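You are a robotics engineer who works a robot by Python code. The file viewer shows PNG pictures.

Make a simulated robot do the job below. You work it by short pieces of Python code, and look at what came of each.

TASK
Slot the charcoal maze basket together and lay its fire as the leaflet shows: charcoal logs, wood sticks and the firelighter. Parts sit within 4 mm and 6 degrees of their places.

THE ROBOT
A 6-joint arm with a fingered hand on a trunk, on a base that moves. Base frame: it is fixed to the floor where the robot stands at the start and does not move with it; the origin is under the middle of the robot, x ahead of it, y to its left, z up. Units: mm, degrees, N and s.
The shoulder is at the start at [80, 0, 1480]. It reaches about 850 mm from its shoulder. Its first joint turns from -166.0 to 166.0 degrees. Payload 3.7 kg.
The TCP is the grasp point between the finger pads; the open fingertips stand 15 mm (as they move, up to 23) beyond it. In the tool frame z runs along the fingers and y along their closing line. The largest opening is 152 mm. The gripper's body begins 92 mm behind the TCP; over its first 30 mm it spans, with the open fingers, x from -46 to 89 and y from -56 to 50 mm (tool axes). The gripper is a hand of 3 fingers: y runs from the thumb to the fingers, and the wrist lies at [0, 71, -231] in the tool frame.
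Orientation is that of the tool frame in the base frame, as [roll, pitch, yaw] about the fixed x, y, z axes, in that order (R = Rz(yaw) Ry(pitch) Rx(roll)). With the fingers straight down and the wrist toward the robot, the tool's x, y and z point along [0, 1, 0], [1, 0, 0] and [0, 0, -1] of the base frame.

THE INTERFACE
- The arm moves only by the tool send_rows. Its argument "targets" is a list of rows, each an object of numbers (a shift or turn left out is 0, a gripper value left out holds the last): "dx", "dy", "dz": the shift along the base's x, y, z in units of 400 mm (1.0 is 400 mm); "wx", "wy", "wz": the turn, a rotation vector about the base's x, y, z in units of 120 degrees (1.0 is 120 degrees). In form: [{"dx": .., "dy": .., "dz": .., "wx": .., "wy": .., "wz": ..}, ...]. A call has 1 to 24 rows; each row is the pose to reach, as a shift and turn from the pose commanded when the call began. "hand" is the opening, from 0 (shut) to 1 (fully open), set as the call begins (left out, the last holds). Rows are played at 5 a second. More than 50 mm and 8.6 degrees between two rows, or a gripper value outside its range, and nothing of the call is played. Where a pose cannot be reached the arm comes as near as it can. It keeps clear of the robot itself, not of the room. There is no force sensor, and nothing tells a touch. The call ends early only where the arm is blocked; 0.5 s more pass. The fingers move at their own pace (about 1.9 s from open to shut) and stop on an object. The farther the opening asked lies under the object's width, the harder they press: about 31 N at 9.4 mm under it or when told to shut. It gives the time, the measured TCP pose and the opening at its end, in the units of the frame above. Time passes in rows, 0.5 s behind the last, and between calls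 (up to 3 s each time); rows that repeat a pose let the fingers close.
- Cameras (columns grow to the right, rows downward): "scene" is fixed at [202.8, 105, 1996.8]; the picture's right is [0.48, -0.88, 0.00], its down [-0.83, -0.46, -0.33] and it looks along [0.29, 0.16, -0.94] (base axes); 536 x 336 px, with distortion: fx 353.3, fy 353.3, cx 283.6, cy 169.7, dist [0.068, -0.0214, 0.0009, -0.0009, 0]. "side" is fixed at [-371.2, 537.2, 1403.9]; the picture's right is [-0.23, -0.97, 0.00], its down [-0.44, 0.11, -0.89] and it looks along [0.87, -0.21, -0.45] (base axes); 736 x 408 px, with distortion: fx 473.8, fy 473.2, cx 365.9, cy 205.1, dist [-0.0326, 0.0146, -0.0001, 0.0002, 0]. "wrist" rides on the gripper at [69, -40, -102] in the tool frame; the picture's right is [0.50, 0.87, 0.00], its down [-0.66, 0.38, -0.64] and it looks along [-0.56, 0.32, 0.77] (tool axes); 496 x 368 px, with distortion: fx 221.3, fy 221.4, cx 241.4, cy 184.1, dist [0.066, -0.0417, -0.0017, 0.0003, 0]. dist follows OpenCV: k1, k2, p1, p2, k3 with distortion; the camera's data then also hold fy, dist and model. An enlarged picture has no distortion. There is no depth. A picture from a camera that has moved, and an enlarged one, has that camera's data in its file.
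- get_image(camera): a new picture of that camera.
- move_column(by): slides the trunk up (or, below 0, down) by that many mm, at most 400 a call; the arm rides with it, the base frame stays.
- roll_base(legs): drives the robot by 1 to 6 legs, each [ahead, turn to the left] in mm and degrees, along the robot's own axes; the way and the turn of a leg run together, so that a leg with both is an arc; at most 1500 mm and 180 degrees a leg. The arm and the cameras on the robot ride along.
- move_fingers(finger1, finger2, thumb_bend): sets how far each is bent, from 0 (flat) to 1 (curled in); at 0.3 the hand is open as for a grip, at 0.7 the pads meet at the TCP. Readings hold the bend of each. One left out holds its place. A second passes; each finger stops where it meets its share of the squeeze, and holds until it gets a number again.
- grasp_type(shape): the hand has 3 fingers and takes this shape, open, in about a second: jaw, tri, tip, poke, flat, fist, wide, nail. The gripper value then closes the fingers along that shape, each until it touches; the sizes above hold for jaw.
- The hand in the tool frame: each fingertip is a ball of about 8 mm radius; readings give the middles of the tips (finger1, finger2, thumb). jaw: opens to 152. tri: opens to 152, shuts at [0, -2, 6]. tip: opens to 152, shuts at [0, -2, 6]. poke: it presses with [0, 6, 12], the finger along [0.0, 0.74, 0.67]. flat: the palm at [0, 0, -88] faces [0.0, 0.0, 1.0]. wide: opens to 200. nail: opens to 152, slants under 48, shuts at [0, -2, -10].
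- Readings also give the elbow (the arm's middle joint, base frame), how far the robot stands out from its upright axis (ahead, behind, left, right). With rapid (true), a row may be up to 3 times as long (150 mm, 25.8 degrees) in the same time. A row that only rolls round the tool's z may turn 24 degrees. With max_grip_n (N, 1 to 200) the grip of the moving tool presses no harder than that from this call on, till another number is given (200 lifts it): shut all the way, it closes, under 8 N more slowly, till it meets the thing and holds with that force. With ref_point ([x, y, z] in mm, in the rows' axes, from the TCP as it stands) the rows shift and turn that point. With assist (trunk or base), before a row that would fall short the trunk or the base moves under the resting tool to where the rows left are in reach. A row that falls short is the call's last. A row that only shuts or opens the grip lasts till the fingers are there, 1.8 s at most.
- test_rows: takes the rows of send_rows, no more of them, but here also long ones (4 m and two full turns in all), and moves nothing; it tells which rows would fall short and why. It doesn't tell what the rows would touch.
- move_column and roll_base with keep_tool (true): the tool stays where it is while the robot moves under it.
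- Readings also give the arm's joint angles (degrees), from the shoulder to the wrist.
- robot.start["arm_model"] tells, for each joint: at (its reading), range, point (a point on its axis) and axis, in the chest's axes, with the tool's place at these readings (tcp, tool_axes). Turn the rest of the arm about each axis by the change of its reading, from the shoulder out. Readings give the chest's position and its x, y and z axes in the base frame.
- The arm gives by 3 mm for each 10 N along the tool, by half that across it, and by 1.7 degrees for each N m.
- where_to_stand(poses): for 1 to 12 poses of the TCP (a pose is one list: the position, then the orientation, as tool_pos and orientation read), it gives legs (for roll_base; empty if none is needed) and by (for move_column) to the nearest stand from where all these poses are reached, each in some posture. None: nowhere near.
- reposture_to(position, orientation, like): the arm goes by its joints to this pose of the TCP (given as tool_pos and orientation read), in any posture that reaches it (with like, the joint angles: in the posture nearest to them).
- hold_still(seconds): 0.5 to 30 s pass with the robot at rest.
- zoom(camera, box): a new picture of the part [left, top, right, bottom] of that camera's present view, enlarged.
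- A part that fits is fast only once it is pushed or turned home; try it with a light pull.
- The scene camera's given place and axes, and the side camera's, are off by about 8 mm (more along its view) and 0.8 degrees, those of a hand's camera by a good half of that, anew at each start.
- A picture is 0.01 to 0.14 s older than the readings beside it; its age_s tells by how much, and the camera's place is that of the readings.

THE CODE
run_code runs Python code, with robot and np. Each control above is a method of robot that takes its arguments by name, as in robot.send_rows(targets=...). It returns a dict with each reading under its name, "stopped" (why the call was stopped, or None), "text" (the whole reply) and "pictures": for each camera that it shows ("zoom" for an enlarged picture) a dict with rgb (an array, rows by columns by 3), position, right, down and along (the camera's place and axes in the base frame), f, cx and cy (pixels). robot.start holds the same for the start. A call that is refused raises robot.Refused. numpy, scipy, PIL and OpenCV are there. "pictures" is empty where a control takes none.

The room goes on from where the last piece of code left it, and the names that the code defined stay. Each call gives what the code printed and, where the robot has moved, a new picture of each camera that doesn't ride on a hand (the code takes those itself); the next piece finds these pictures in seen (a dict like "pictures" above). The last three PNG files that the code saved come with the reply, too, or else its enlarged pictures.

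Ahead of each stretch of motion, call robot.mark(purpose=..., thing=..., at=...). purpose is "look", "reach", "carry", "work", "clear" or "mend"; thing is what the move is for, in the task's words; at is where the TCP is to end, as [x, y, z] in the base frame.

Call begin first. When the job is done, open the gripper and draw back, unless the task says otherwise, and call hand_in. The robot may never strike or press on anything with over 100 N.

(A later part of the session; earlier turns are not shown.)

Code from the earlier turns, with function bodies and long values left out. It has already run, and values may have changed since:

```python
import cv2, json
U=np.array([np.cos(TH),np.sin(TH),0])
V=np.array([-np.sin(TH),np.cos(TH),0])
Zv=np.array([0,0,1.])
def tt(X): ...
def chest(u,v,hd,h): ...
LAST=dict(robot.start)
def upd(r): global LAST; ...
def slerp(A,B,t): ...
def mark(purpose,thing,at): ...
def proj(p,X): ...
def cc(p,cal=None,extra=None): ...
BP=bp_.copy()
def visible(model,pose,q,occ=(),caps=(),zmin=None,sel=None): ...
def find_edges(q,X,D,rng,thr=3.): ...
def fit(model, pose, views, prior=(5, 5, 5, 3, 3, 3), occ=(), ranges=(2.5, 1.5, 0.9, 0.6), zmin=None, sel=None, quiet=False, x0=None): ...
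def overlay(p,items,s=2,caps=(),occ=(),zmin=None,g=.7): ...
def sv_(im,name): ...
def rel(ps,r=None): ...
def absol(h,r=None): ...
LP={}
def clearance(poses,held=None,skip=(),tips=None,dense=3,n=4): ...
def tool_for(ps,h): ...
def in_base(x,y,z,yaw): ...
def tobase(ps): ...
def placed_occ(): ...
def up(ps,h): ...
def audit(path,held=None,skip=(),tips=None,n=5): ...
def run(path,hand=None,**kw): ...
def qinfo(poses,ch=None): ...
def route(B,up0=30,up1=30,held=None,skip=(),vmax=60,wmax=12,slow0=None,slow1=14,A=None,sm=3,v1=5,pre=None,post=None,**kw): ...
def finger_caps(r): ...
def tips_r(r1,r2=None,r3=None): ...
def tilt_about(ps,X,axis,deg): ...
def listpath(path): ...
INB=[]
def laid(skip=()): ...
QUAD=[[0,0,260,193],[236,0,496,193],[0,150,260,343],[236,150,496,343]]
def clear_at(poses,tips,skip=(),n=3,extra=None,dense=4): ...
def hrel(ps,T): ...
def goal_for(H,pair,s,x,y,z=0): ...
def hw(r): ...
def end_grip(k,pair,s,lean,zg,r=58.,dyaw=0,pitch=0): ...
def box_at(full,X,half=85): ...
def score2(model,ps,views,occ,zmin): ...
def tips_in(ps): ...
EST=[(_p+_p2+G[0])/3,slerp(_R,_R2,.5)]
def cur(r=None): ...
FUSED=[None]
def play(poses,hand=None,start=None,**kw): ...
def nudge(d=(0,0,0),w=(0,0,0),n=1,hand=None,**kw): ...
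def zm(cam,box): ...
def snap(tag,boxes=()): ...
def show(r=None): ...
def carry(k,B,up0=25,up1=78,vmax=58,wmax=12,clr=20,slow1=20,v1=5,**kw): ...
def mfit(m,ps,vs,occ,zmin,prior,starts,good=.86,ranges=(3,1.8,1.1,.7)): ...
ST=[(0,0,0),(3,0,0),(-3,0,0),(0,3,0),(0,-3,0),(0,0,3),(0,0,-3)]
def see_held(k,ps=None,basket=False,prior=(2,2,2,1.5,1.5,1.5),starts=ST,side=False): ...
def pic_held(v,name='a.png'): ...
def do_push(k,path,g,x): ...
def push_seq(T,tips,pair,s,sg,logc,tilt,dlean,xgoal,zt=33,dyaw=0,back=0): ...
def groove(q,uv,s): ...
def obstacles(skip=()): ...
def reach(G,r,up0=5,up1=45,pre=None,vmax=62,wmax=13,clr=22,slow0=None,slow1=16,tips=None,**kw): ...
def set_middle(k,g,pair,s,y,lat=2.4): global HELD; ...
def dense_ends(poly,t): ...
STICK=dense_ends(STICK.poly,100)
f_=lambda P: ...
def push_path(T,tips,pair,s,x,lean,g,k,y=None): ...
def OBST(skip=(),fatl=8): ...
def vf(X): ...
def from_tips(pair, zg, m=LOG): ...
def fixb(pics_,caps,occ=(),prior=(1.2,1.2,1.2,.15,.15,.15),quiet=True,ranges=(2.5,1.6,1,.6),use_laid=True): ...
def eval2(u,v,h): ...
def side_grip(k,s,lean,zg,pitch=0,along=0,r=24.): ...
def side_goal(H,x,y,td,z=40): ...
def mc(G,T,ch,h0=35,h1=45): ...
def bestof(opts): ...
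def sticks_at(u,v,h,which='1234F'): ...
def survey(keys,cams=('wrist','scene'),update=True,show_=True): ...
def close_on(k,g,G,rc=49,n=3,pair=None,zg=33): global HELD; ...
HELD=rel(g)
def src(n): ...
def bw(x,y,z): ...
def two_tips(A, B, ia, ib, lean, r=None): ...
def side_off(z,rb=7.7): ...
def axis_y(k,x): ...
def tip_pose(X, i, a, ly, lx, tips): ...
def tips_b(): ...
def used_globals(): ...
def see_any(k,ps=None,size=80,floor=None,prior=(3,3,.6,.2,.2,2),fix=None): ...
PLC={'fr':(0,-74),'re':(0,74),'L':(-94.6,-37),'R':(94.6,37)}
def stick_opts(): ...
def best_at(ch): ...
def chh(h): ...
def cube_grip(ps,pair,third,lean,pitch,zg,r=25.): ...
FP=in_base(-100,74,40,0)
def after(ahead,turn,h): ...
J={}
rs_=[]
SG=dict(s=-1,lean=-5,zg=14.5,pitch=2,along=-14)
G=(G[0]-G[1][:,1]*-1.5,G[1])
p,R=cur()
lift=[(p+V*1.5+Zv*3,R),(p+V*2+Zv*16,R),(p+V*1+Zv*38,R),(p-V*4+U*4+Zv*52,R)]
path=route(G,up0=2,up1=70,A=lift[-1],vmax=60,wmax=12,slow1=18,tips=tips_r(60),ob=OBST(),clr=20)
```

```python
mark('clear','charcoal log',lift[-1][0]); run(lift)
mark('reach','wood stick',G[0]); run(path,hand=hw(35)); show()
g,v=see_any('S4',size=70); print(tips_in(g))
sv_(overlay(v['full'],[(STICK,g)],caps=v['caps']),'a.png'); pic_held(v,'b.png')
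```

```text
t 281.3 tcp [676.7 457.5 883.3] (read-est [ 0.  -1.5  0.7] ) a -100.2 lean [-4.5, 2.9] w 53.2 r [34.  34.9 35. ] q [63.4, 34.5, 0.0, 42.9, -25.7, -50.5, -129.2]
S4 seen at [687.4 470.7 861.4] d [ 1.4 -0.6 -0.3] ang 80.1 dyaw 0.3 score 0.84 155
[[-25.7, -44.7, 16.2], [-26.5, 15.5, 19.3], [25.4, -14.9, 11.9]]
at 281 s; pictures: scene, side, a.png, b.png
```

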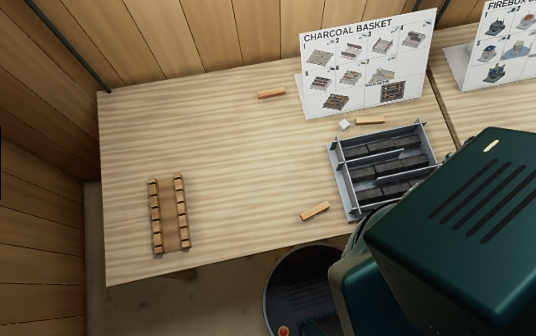

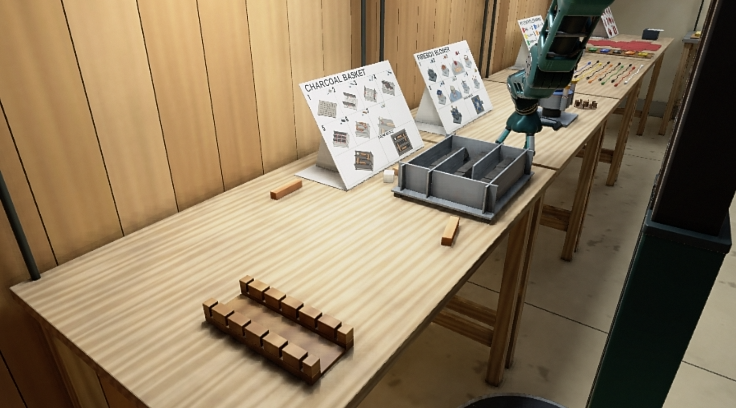

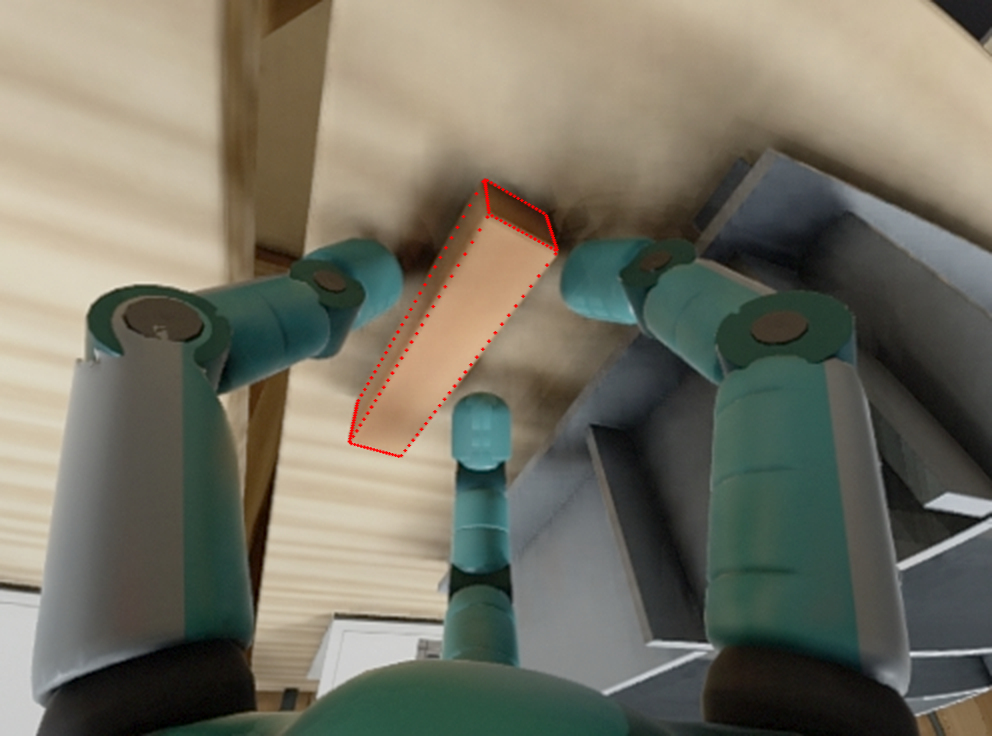

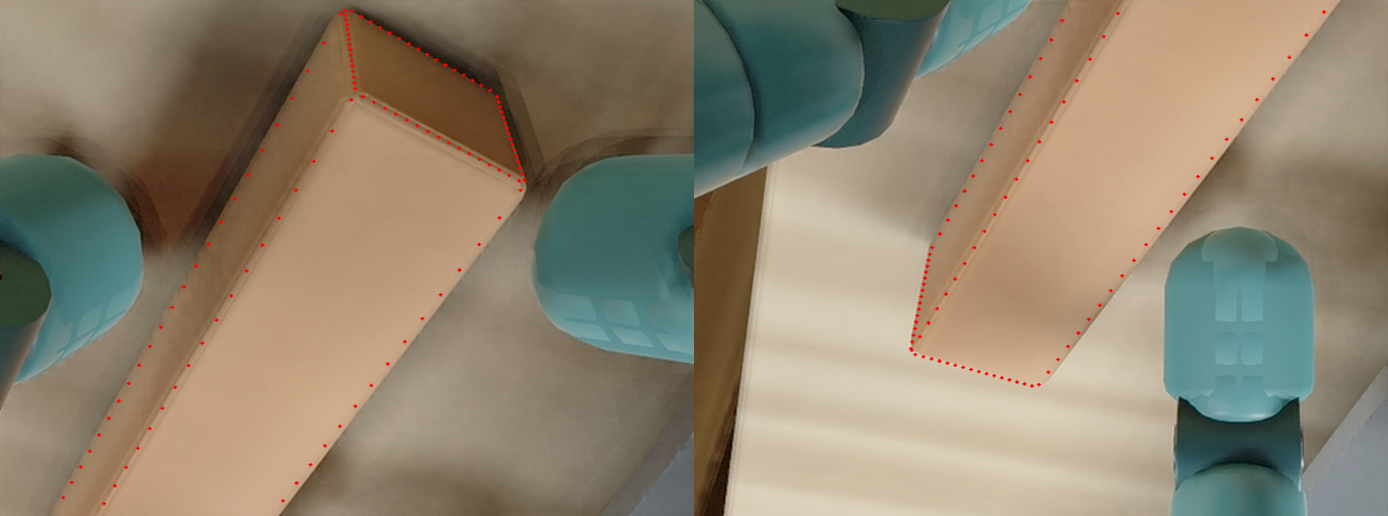

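```python
LP['S4']=g; G=side_grip('S4',**dict(SG,zg=13.3)); print(tt(G[0]-cur()[0]).round(1))
g=close_on('S4',g,G,rc=18.5,n=4)
gl=side_goal(HELD,*PLC['L'],0); B=tool_for(up(gl,14),HELD)
path,ok=carry('S4',B,up0=80,up1=32,slow0=30); listpath(path)
```

```text
[ 3.5  0.1 -2.1]
t 282.5 tcp [679.7 457.6 881.3] (read-est [0.5 0.1 0.4] ) a -99.9 lean [-4.5, 2.8] w 30.8 r [ 7.9  7.2 29.3] q [63.7, 35.9, 0.0, 39.8, -26.0, -48.6, -129.0]
S4 score 0.89 176 in basket [227.8 -54.8 -16.8] yaw -9.1 pitch -1.1 roll -4.7 tips [[-17.8, -20.4, 16.7], [-17.8, -7.4, 17.8], [15.3, -12.9, 9.5]]
11 rows; margin/jump [14.6, 17.5] J2min -9.3 max lean 5 | every row is in reach
    [(6.8, 'hand', 'left', 10), (7.1, 'part', 'table', 0), (8.4, 'hand', 'table', 0), (12.3, 'hand', 'dfront', 10), (13.5, 'part', 'LE', 10), (14.0, 'part', 'LD', 10)]
    tilt 5
[680. 458. 899.] -100 5 [  64.   34.   47.  -24.  -54. -132.]
[680. 458. 927.] -100 5 [  64.   33.   56.  -22.  -61. -135.]
[674. 459. 963.] -100 5 [  63.   31.   67.  -21.  -69. -139.]
[626. 467. 986.] -99 5 [  59.   24.   84.  -22.  -79. -140.]
[571. 470. 993.] -97 4 [  54.   16.   97.  -24.  -85. -138.]
[516. 472. 992.] -96 4 [  48.    9.  107.  -26.  -88. -136.]
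[461. 472. 992.] -94 3 [  41.    2.  115.  -29.  -92. -132.]
[407. 472. 989.] -93 3 [  31.   -4.  121.  -33.  -94. -126.]
[366. 473. 983.] -91 3 [  23.   -7.  123.  -36.  -96. -120.]
[358. 473. 964.] -91 3 [  21.   -9.  121.  -36.  -93. -116.]
[358. 473. 951.] -91 3 [  21.   -9.  118.  -36.  -91. -114.]
at 282 s; pictures: scene, side, b.png
```

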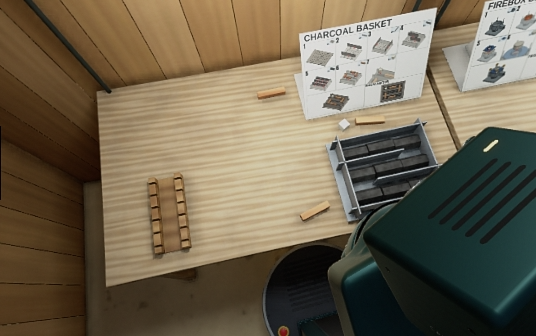

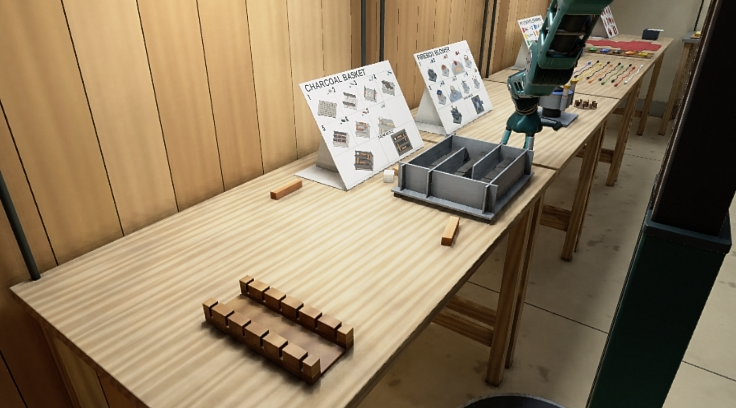

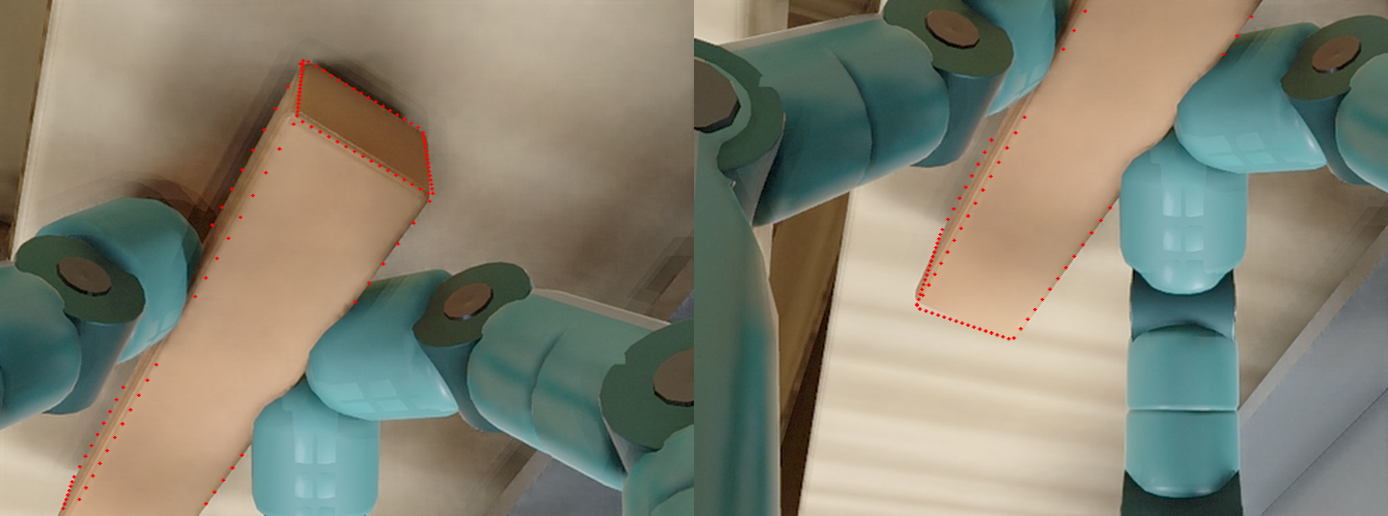

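```python
print(LAST['text'][:420]); print(HELD[0].round(1),HELD[1].round(3))
v=snap('x'); sv_(overlay(v['full'],[(STICK,g)],caps=finger_caps(LAST)),'a.png')
```

```text
time: 282.5
tool_pos: [794.4, -202.6, 881.7]
orientation: [175.2, 2.2, -148.1]
width: 30.8
shape: jaw
bend: [0.72, 0.73, 0.6]
fingertips: [[6.9, 3.8, -0.4], [-6.1, 3.9, -0.8], [-0.5, -29.3, 7.0]]
joint angles: [63.7, 35.9, 0.0, 39.8, -26.0, -48.6, -129.0]
elbow: [529.1, -80.0, 1214.8]
joints allow a turn about the tool's z of: [20.0, -20.0]
trunk travel left (down, up): [-833.0, 7.0]
robot x, y, heading: [260.4, -54.
[-12.7 -13.9  17.3] [[-0.01 -1.   -0.06]
 [-1.    0.01  0.01]
 [-0.    0.06 -1.  ]]
at 282 s; pictures: a.png
```

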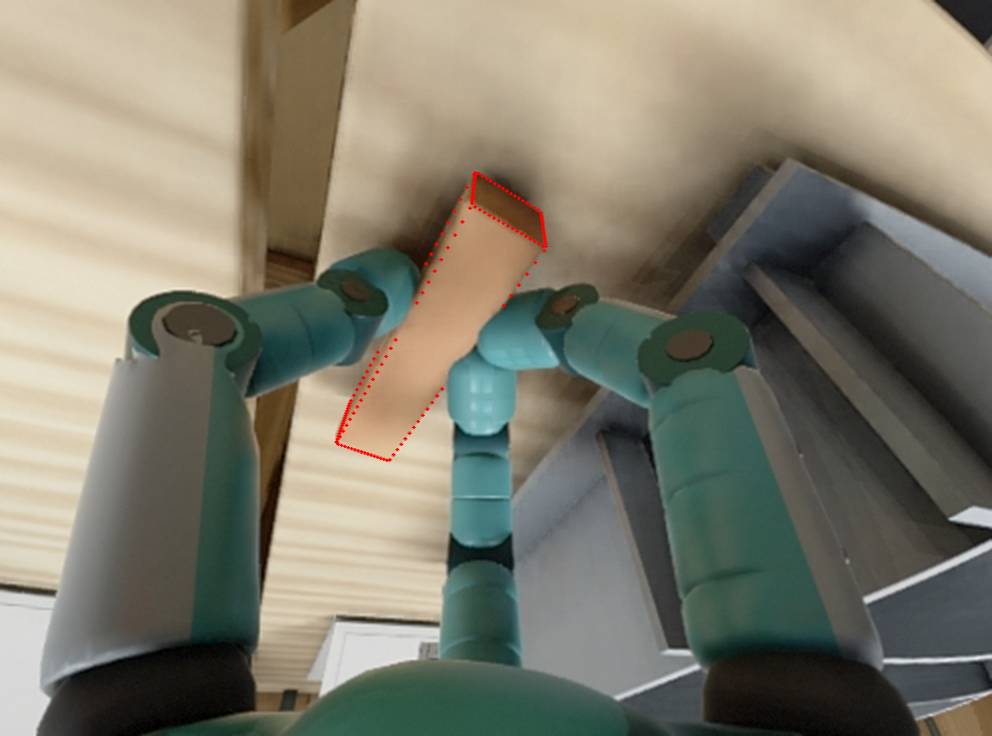

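```python
T=tool_for(gl,HELD); tp=[list(t) for t in LAST['fingertips']]; print(clear_at([T],tp,skip=['S4'],n=4)); tp[2][1]=-34; print(clear_at([T,(T[0]-U*2,T[1])],tp,skip=['S4'],n=4))
mark('carry','wood stick',T[0]); run(path); show()
g,v=see_held('S4',basket=True,prior=(2,2,2,3,3,3)); pic_held(v,'b.png'); sv_(overlay(v['full'],laid()+[(STICK,g)],caps=v['caps'],occ=placed_occ()),'a.png')
```

```text
[(0.3, 'left', 'f1', 0.0), (0.4, 'LE', 'th', 0.0), (7.2, 'dfront', 'th', 0.0), (15.5, 'front', 'f1', 0.0)]
[(-1.6, 'left', 'f1', 1.0), (0.4, 'LE', 'th', 1.0), (5.9, 'dfront', 'th', 0.0), (15.5, 'front', 'f1', 0.0)]
t 285.1 tcp [357.8 473.3 951.9] (read-est [0.3 0.4 1.7] ) a -90.5 lean [-0.2, 3.1] w 30.8 r [ 7.6  6.9 29.3] q [20.7, -9.1, 0.0, 118.5, -36.4, -91.4, -114.4]
  camera fix [0.4 1.2 0.6] 0.07 deg score 0.89 630
S4 score 0.87 141 in basket [-95.1 -35.6  56.4] yaw 1.2 pitch -1.1 roll -5.0 tips [[-19.1, -19.4, 14.9], [-18.4, -7.2, 16.3], [15.0, -12.9, 10.2]]
at 285 s; pictures: scene, side, b.png, a.png
```

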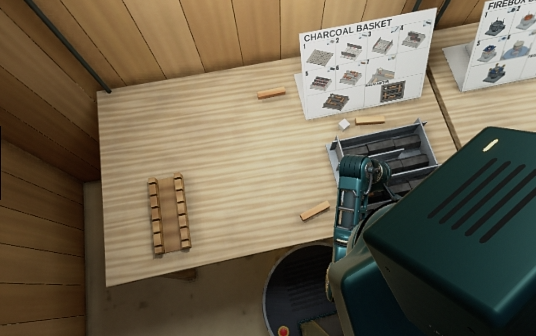

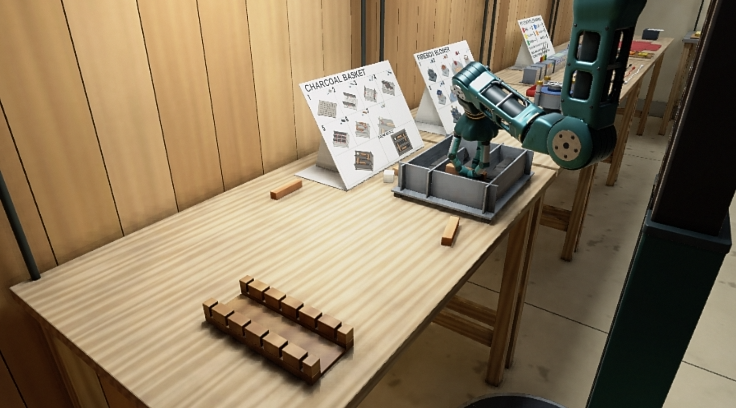

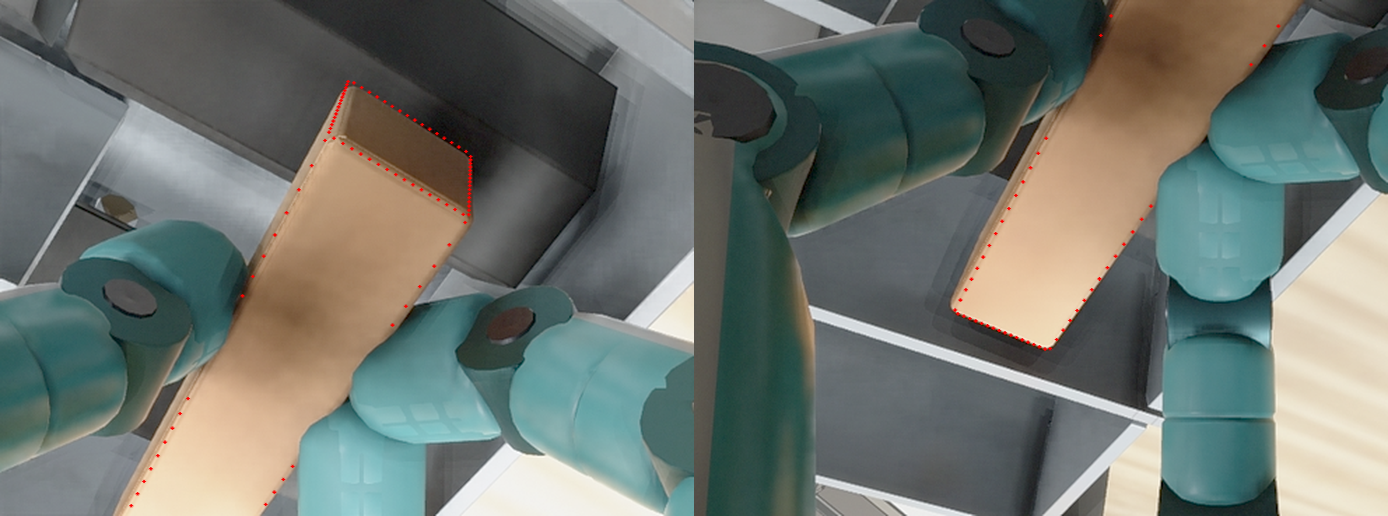

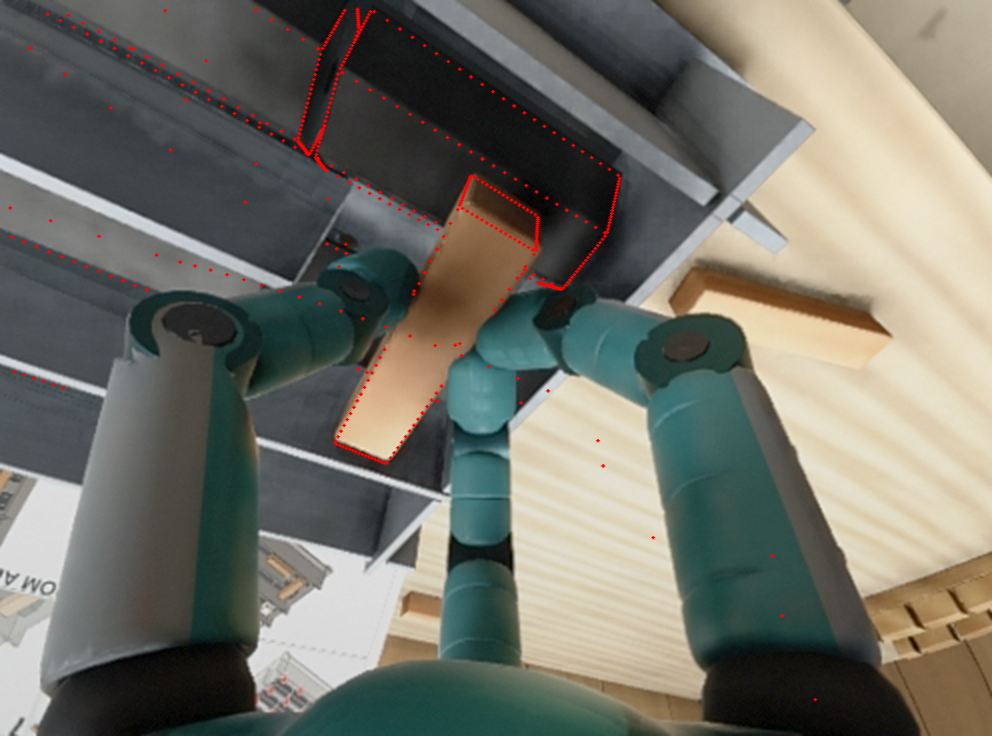

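```python
caps=finger_caps(LAST); ps=absol(HELD)
zs=[zm('wrist',box_at(v['full'],ps[0]+ps[1]@np.array([0,y,12]),sz)) for y,sz in((-45,62),(45,62))]
allq,corr=fixb([zm('wrist',b) for b in QUAD]+zs,caps,occ=laid()+[(STICK,ps)]); zs=allq[4:]
out=[]
for rl in(-8,-4,0,4,8):
    s0=tilt_about(g,g[0]+g[1][:,2]*10,g[1][:,1],rl)
    gg,sc=mfit(STICK,s0,[(q,caps,.15) for q in zs],placed_occ()+laid(),BP[2]+.5,(2,2,2,3,3,3),ST[:3]); b=tobase(gg)
    print(rl,'score %.2f %d'%sc,b[0].round(1),'x axis',b[1][:,0].round(3),'y axis',b[1][:,1].round(3),tips_in(gg)); out.append((sc[0],gg))
gg=max(out,key=lambda o:o[0])[1]
sv_(np.vstack([np.hstack([cv2.resize(q['rgb'],None,fx=1.4,fy=1.4) for q in zs]),np.hstack([overlay(q,[(STICK,gg)],s=1.4,caps=caps) for q in zs])]),'a.png')
```

```text
-8 score 0.89 121 [-95.6 -34.9  55.1] x axis [ 1.    0.01 -0.07] y axis [-0.01  1.    0.  ] [[-18.5, -20.0, 16.8], [-17.8, -7.7, 18.0], [15.5, -13.3, 11.5]]
-4 score 0.88 127 [-95.  -35.1  55.7] x axis [ 1.    0.   -0.07] y axis [-0.    1.   -0.01] [[-18.8, -20.0, 16.0], [-18.2, -7.8, 17.4], [15.2, -13.0, 10.8]]
0 score 0.86 123 [-95.3 -35.7  56.5] x axis [ 1.    0.02 -0.09] y axis [-0.02  1.   -0.02] [[-19.0, -19.3, 14.8], [-18.3, -7.1, 16.3], [15.1, -12.8, 10.1]]
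4 score 0.87 123 [-95.2 -35.8  56.6] x axis [ 1.    0.01 -0.09] y axis [-0.02  1.   -0.02] [[-19.0, -19.3, 14.6], [-18.4, -7.1, 16.1], [15.0, -12.7, 10.0]]
8 score 0.87 123 [-95.6 -35.4  56.1] x axis [ 0.99  0.01 -0.1 ] y axis [-0.02  1.   -0.02] [[-19.0, -19.7, 14.9], [-18.3, -7.4, 16.3], [15.2, -13.1, 10.8]]
at 285 s; pictures: a.png
```

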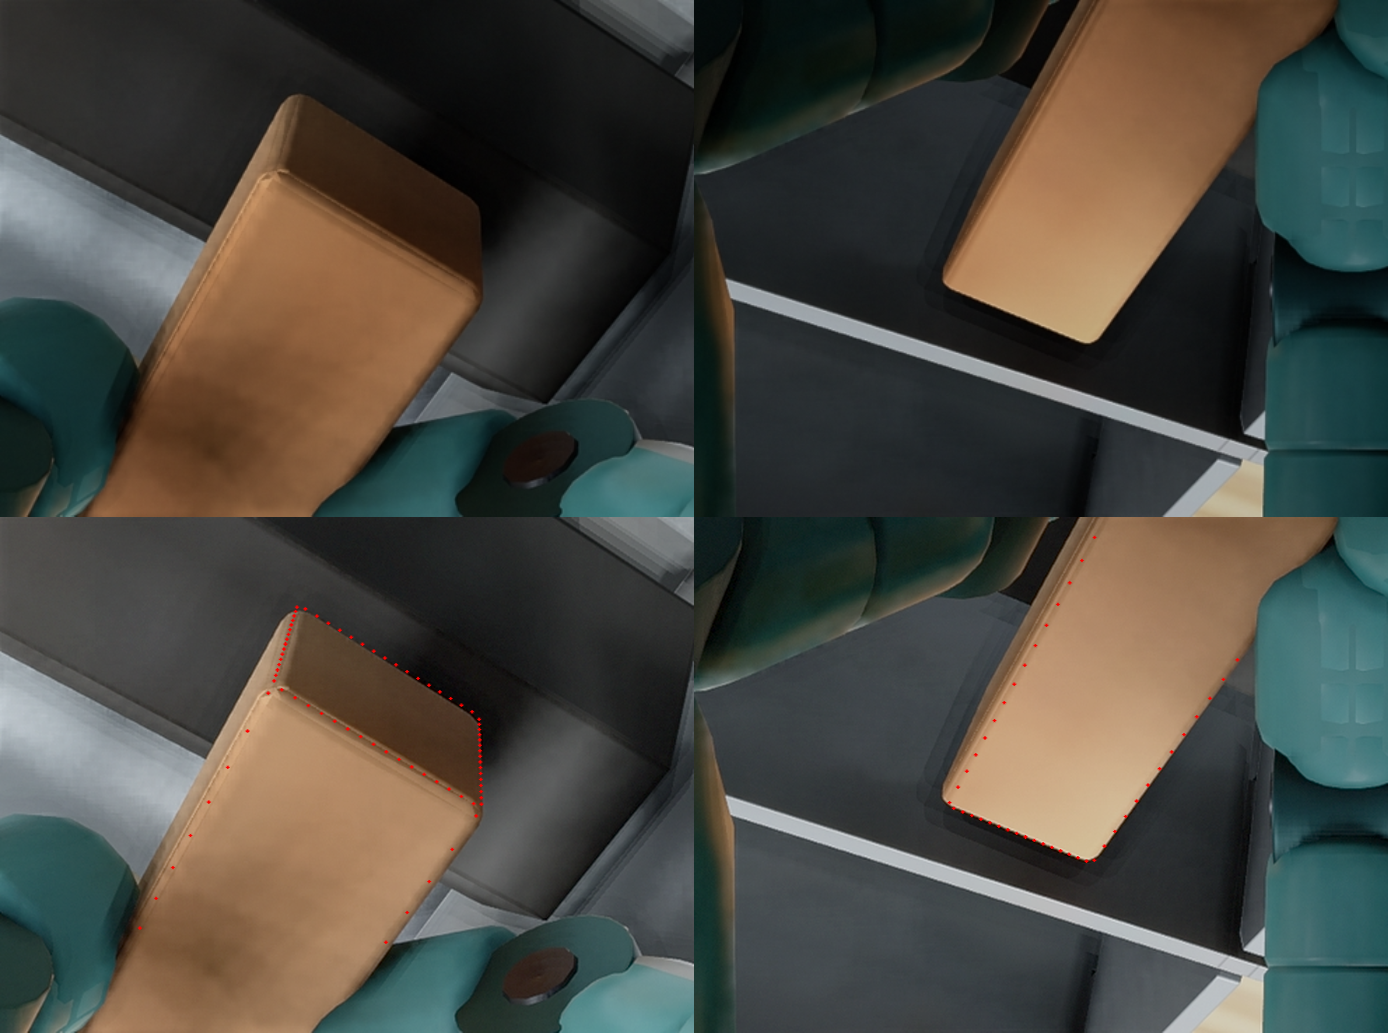

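```python
HELD=rel(gg); p,R=cur(); cc_=gg[0]+gg[1][:,2]*10
b=tobase((cc_,gg[1])); print('centre',b[0].round(1))
yaw=np.degrees(np.arctan2(-b[1][0,1],b[1][1,1]))
T=tilt_about((p,R),cc_,Zv,-yaw); T=tilt_about(T,cc_,V,1.0)
T=(T[0]+bw(-94.9,-37,50.9)-cc_,T[1]); print(tt(T[0]-p).round(1),clear_at([T],LAST['fingertips'],skip=['S4'],n=3))
d=T[0]-p; hz=d*np.array([1,1,0])
play([(p+hz*.7+Zv*d[2]*.3,slerp(R,T[1],.7)),(p+hz+Zv*d[2]*.7,T[1]),(p+hz+Zv*d[2]*.92,T[1]),T]); show()
g,v=see_held('S4',basket=True,prior=(2,2,2,1.5,1.5,1.5)); pic_held(v,'b.png'); print(tobase((g[0]+g[1][:,2]*10,g[1]))[0].round(1))
sv_(overlay(v['full'],[(STICK,g)],caps=v['caps'],occ=placed_occ()),'a.png')
```

```text
centre [-94.8 -34.9  65.1]
[ -0.1  -2.  -14. ] [(1.6, 'left', 'f1', 0.0), (1.8, 'LE', 'th', 0.0), (7.9, 'dfront', 'th', 0.0)]
t 286.0 tcp [357.9 472.8 938.9] (read-est [ 0.7 -1.5  1.8] ) a -91.2 lean [-1.2, 3.1] w 30.8 r [ 7.6  6.9 29.3] q [21.6, -9.8, 0.0, 116.5, -35.6, -89.1, -112.9]
  camera fix [ 0.3 -0.4  1.3] 0.33 deg score 0.90 547
S4 score 0.91 148 in basket [-94.7 -38.3  43.7] yaw -0.3 pitch -1.5 roll -4.0 tips [[-18.8, -19.9, 15.5], [-18.3, -7.7, 17.1], [15.0, -12.8, 9.9]]
[-94.  -38.   53.7]
at 286 s; pictures: scene, side, b.png, a.png
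```

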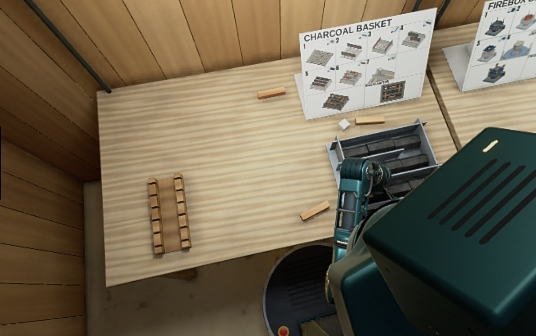

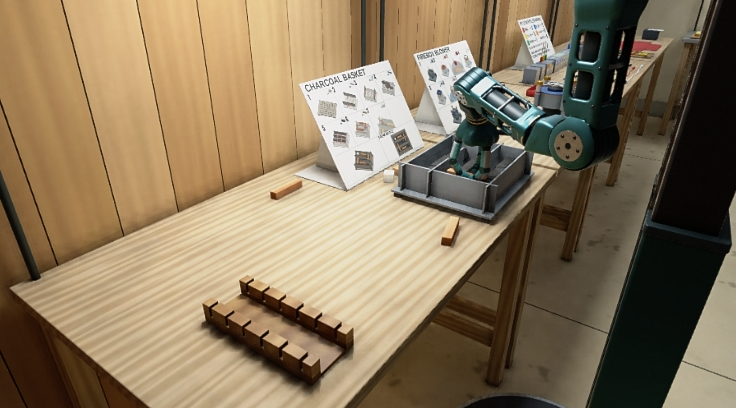

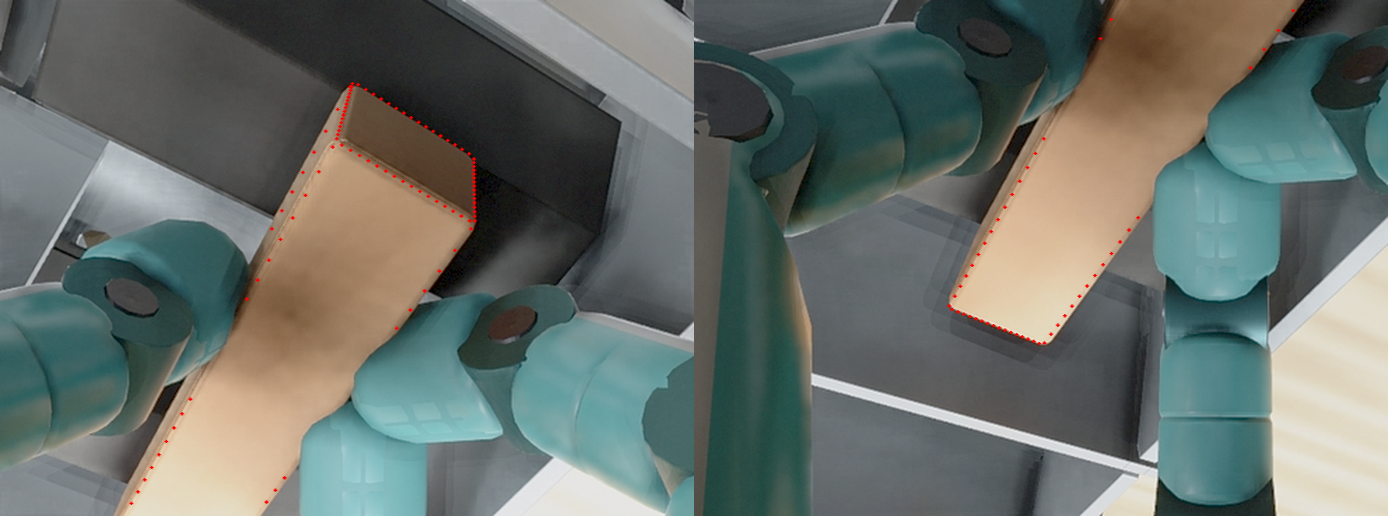

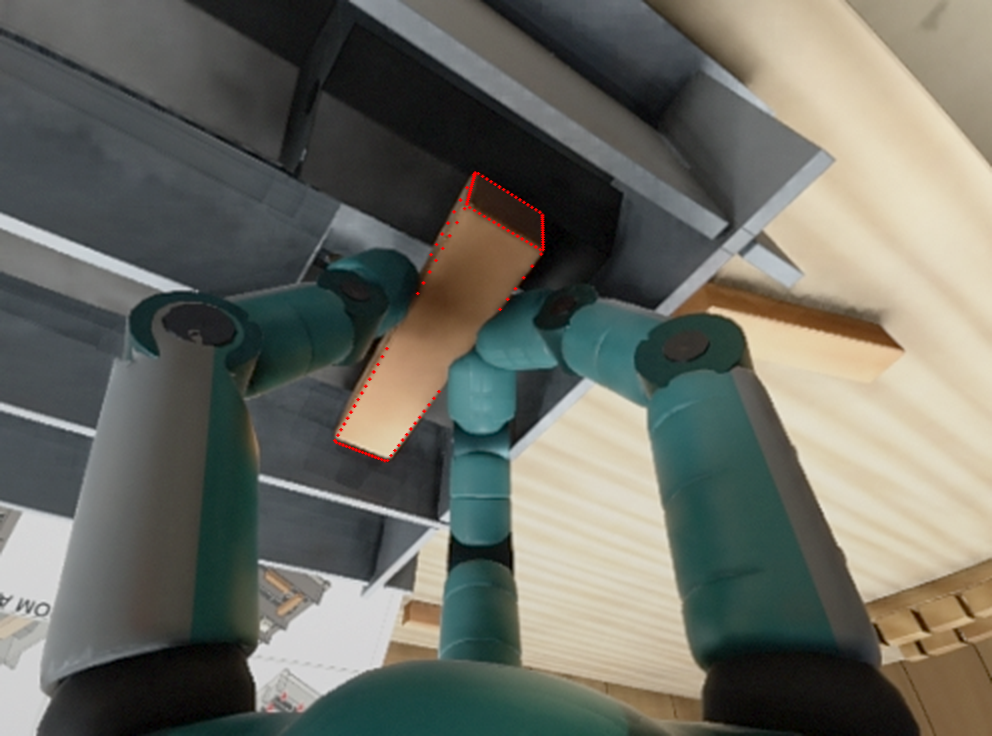

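```python
nudge((-.5,.9,-2.3),n=2); show()
upd(robot.move_fingers(thumb_bend=.555)); show(); print(LAST['fingertips'],LAST['bend'])
INB.append('S4'); LP['S4']=side_goal(HELD,*PLC['L'],0)
g,v=see_held('S4',LP['S4'],basket=True,prior=(3,3,.2,.1,.1,2),starts=ST[:5]); LP['S4']=g; pic_held(v,'b.png')
sv_(overlay(v['full'],[(STICK,g)],caps=v['caps'],occ=placed_occ()),'a.png')
```

```text
t 286.6 tcp [357.6 473.  938.3] (read-est [ 0.8 -1.6  1.5] ) a -91.0 lean [-0.9, 3.4] w 31.1 r [ 7.6  6.9 29.3] q [21.3, -9.8, 0.0, 116.2, -35.9, -88.8, -112.5]
t 287.8 tcp [357.6 473.  938.3] (read-est [-0.7 -2.2 -3.2] ) a -91.0 lean [-0.9, 3.4] w 26.3 r [ 5.8  5.5 37.1] q [21.6, -9.9, 0.0, 115.5, -35.5, -88.2, -112.4]
[[4.9, 3.1, -2.2], [-4.7, 2.8, -3.4], [-0.2, -37.1, 5.9]] [0.73, 0.74, 0.54]
  camera fix [-1.8 -0.8 -0.7] 0.06 deg score 0.55 491
S4 score 0.76 209 in basket [-94.8 -36.8  40.2] yaw 1.6 pitch 0.0 roll -0.1 tips [[-17.5, -18.5, 19.6], [-16.8, -9.0, 21.3], [22.7, -14.7, 11.2]]
at 288 s; pictures: scene, side, b.png, a.png
```

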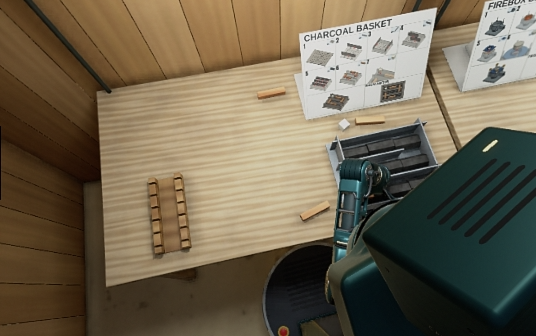

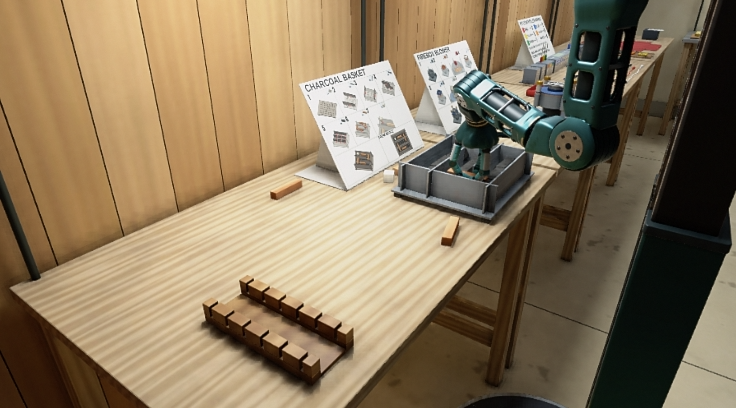

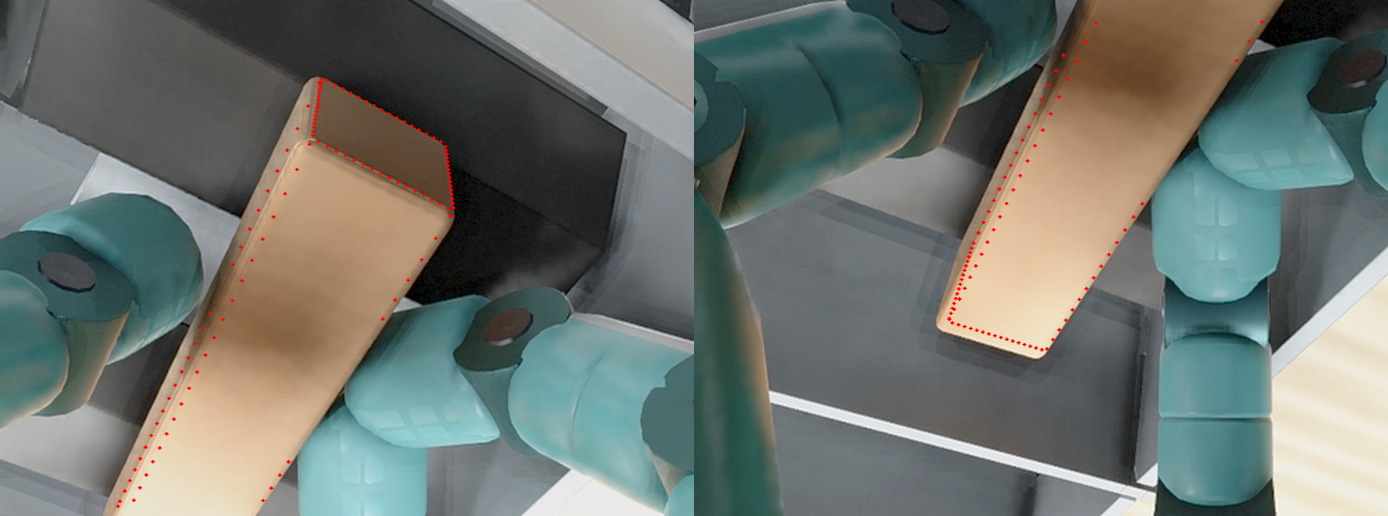

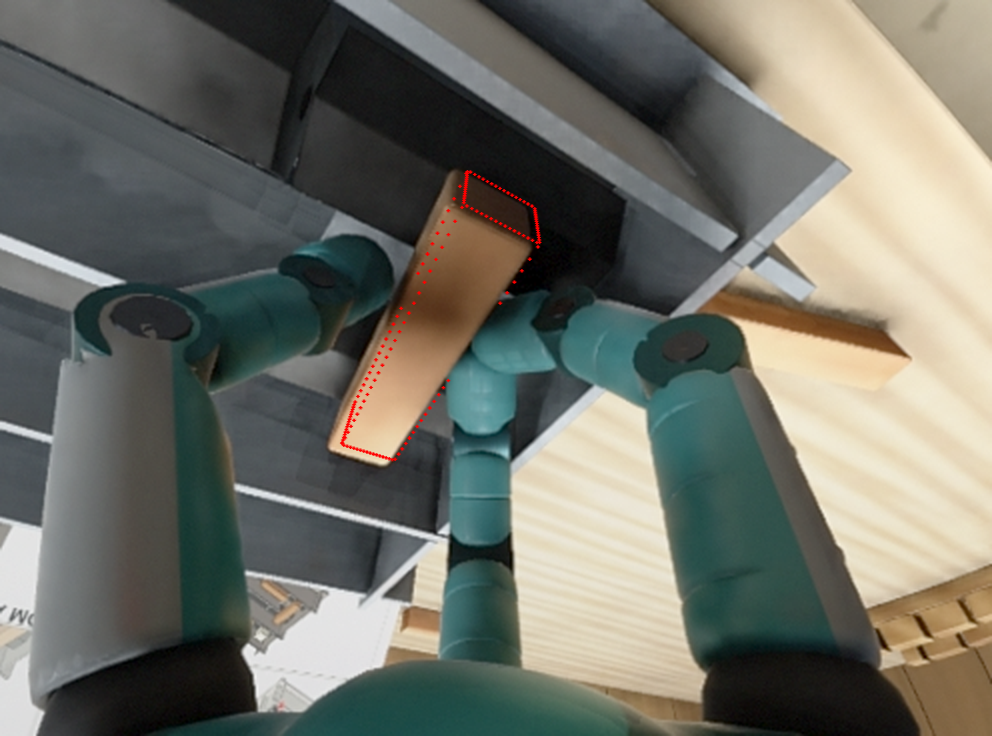

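```python
EST[0],EST[1]=cur(LAST); FUSED[0]=.5
s_=survey(['LE','LD'],cams=('wrist',),update=False,show_=False)
g,v=see_held('S4',side_goal(HELD,*PLC['L'],0),basket=True,prior=(3,3,.2,.1,.1,2),starts=ST[:5]); LP['S4']=g; pic_held(v,'b.png')
sv_(overlay(v['full'],laid(),caps=v['caps'],occ=placed_occ()),'a.png'); show()
```

```text
wrist fix [0.6 1.5 0.4] score 0.90 503
LE  wrist (-88.6,-73.7) yaw 0.7 [0.71/68]  both (-88.6,-73.7) yaw 0.7 [0.71/68]
LD  wrist -
  camera fix [ 0. -0. -0.] 0.01 deg score 0.90 503
S4 score 0.89 211 in basket [-92.3 -36.9  40.4] yaw 1.4 pitch 0.1 roll -0.1 tips [[-19.7, -18.9, 16.4], [-19.0, -9.4, 18.2], [20.5, -15.0, 7.9]]
t 287.8 tcp [357.9 472.3 934.9] (read-est [-1.  -1.5  0.2] ) a -91.0 lean [-1.0, 3.3] w 26.3 r [ 5.8  5.5 37.1] q [21.6, -9.9, 0.0, 115.5, -35.5, -88.2, -112.4]
at 288 s; pictures: b.png, a.png
```

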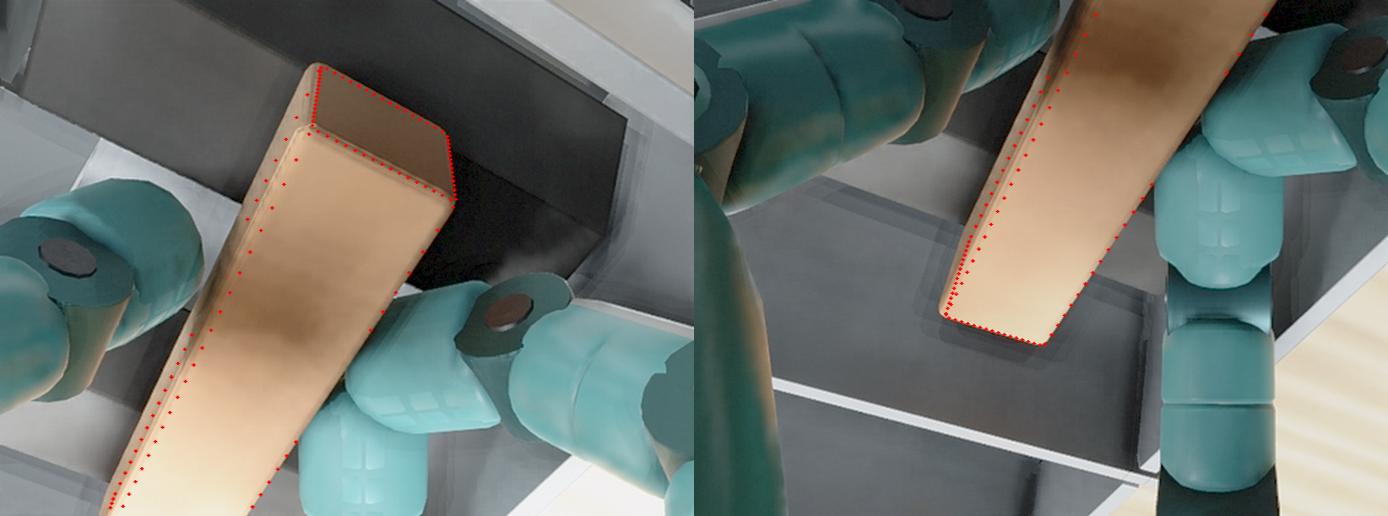

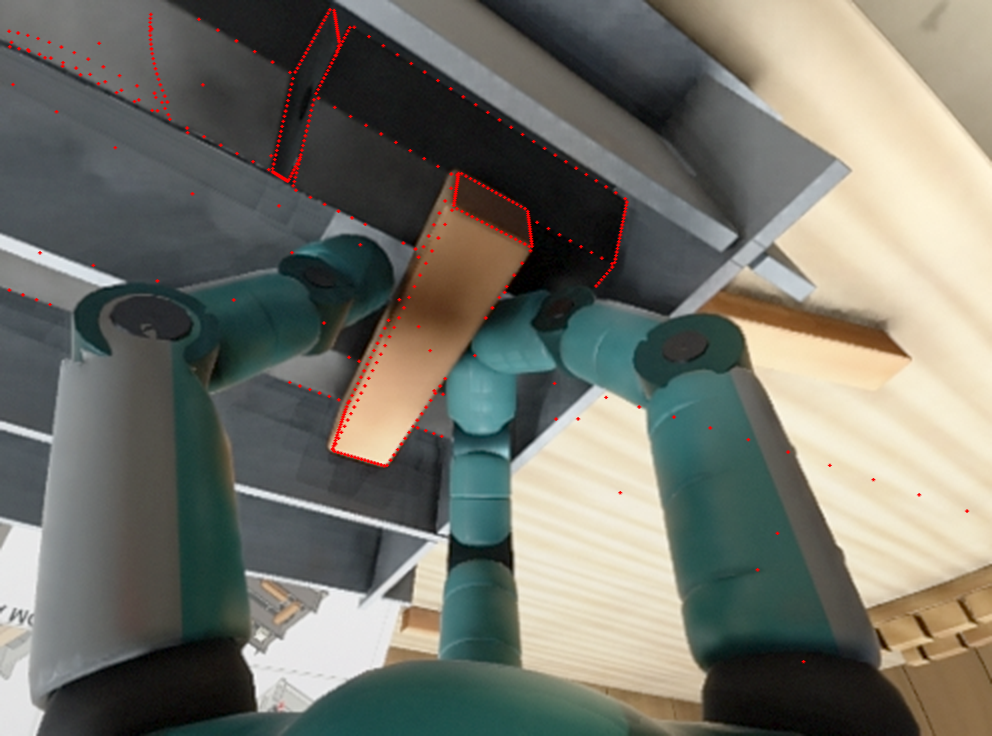

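```python
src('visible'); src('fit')
class RBox:
    # rounded box as seen from cam (local); only its outline, and inner edges on request
    def __init__(s,w,h,L,rho,cam,inner=False):
        s.poly=np.array([(-w/2,0),(w/2,0),(w/2,h),(-w/2,h)],float); s.t=L; hf=np.array([w,L,h])/2-rho; c0=np.array([0,0,h/2]); E=np.eye(3); P=[];D=[];N=[]
        for a in range(3):
            b,c=(a+1)%3,(a+2)%3
            for sb in(1,-1):
                for sc in(1,-1):
                    n1,n2=sb*E[b],sc*E[c]; C=c0+n1*hf[b]+n2*hf[c]; d=cam-C; d1,d2=d@n1,d@n2; v1,v2=d1>rho,d2>rho
                    if v1 and v2:
                        if not inner: continue
                        n=(n1+n2)/np.sqrt(2)
                    elif v1 or v2:
                        ph=np.arctan2(d2,d1)+(1 if v1 else -1)*np.arccos(rho/np.hypot(d1,d2)); n=n1*np.cos(ph)+n2*np.sin(ph)
                    else: continue
                    m_=hf[a]-.8
                    for t in np.linspace(-m_,m_,max(3,int(2*m_/(1.3 if m_<20 else 2.6)))): X=C+rho*n+E[a]*t; P.append(X); D.append(E[a]); u=cam-X; N.append(u/np.linalg.norm(u))
        s.P,s.D,s.N1=np.array(P),np.array(D),np.array(N); s.N2=s.N1
    def hides(s,pose,X,cam,eps=.6): return np.zeros(len(X),bool)
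def rfit(dims,ps,zs,caps,occ,zmin,prior,ranges=(2.5,1.6,1,.6),inner=False):
    m=RBox(*dims,ps[1].T@(cc(zs[0])['position']-ps[0]),inner); vs=[(q,caps,.15) for q in zs]
    g=fit(m,ps,vs,prior=prior,occ=occ,zmin=zmin,ranges=ranges,quiet=True); return g,score2(m,g,vs,occ,zmin),m
def resid(m,g,zs,caps,occ,zmin):
    r=[]
    for p in zs:
        q=cc(p); i=visible(m,g,q,occ,caps,zmin); X=g[0]+m.P[i]@g[1].T; k=q['f']/np.median((X-q['position'])@q['along']); e,n,ok=find_edges(q,X,m.D[i]@g[1].T,1.2*k)
        r+=list(np.where(ok,np.minimum(np.abs(((proj(q,X)-e)*n).sum(1))/k,.8),.8))
    return np.mean(r)
s0=in_base(-91.5,-36.9,40,1.4); rr=[]
for w in(20,21,22,23,24):
    for L in(98,100,102,104):
        for rho in(1,2):
            g_,sc,m=rfit((w,w,L,rho),s0,v['zs'],v['caps'],v['occ'],BP[2]+.5,(3,3,.02,.02,.02,2)); rr.append((round(resid(m,g_,v['zs'],v['caps'],v['occ'],BP[2]+.5),3),w,L,rho,round(sc[0],2),sc[1],tobase(g_)[0].round(1)))
for x in sorted(rr,key=lambda x:x[0])[:8]: print(x)
```

```text
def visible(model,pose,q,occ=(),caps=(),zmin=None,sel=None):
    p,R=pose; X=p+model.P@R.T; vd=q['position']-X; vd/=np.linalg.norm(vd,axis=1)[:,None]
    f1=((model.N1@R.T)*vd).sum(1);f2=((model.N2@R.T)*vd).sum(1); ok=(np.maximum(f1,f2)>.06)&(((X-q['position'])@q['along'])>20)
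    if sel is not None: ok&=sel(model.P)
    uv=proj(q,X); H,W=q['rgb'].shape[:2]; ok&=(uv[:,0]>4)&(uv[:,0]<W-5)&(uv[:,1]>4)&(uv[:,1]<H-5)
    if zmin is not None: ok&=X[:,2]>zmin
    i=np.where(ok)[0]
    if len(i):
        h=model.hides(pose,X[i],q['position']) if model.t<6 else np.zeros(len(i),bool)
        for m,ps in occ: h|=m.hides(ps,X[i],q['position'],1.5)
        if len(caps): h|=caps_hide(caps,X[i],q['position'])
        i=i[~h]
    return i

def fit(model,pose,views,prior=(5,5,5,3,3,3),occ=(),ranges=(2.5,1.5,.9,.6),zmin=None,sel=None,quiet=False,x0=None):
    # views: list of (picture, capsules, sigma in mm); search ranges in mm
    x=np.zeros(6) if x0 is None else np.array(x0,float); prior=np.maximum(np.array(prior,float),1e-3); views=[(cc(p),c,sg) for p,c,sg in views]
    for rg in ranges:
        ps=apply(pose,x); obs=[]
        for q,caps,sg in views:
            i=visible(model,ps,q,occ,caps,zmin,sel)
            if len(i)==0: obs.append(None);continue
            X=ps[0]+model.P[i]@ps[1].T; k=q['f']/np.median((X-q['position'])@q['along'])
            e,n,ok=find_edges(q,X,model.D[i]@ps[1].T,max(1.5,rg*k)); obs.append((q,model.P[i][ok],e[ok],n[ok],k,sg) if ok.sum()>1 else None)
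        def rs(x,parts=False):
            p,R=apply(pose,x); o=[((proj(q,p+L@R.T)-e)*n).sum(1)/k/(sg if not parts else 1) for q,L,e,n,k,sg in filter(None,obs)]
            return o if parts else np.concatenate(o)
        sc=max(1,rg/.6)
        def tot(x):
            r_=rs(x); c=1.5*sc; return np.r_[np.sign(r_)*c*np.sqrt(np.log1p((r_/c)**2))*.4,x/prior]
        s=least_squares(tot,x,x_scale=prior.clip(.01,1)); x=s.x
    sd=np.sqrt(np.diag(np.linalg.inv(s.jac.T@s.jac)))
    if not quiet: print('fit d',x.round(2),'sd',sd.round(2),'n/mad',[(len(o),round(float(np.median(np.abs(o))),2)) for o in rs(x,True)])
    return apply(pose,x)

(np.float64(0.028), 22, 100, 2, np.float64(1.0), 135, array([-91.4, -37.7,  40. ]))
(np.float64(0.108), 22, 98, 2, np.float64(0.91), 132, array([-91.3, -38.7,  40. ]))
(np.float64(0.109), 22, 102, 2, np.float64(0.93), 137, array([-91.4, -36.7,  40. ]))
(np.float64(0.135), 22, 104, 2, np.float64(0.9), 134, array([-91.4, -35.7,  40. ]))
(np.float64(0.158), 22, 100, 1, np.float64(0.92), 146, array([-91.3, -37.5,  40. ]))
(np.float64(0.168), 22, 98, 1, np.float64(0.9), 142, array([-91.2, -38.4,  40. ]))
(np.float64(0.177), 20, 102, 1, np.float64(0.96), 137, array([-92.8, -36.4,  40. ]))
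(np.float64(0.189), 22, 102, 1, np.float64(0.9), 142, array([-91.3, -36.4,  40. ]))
at 288 s; pictures: none, as the robot has not moved
```

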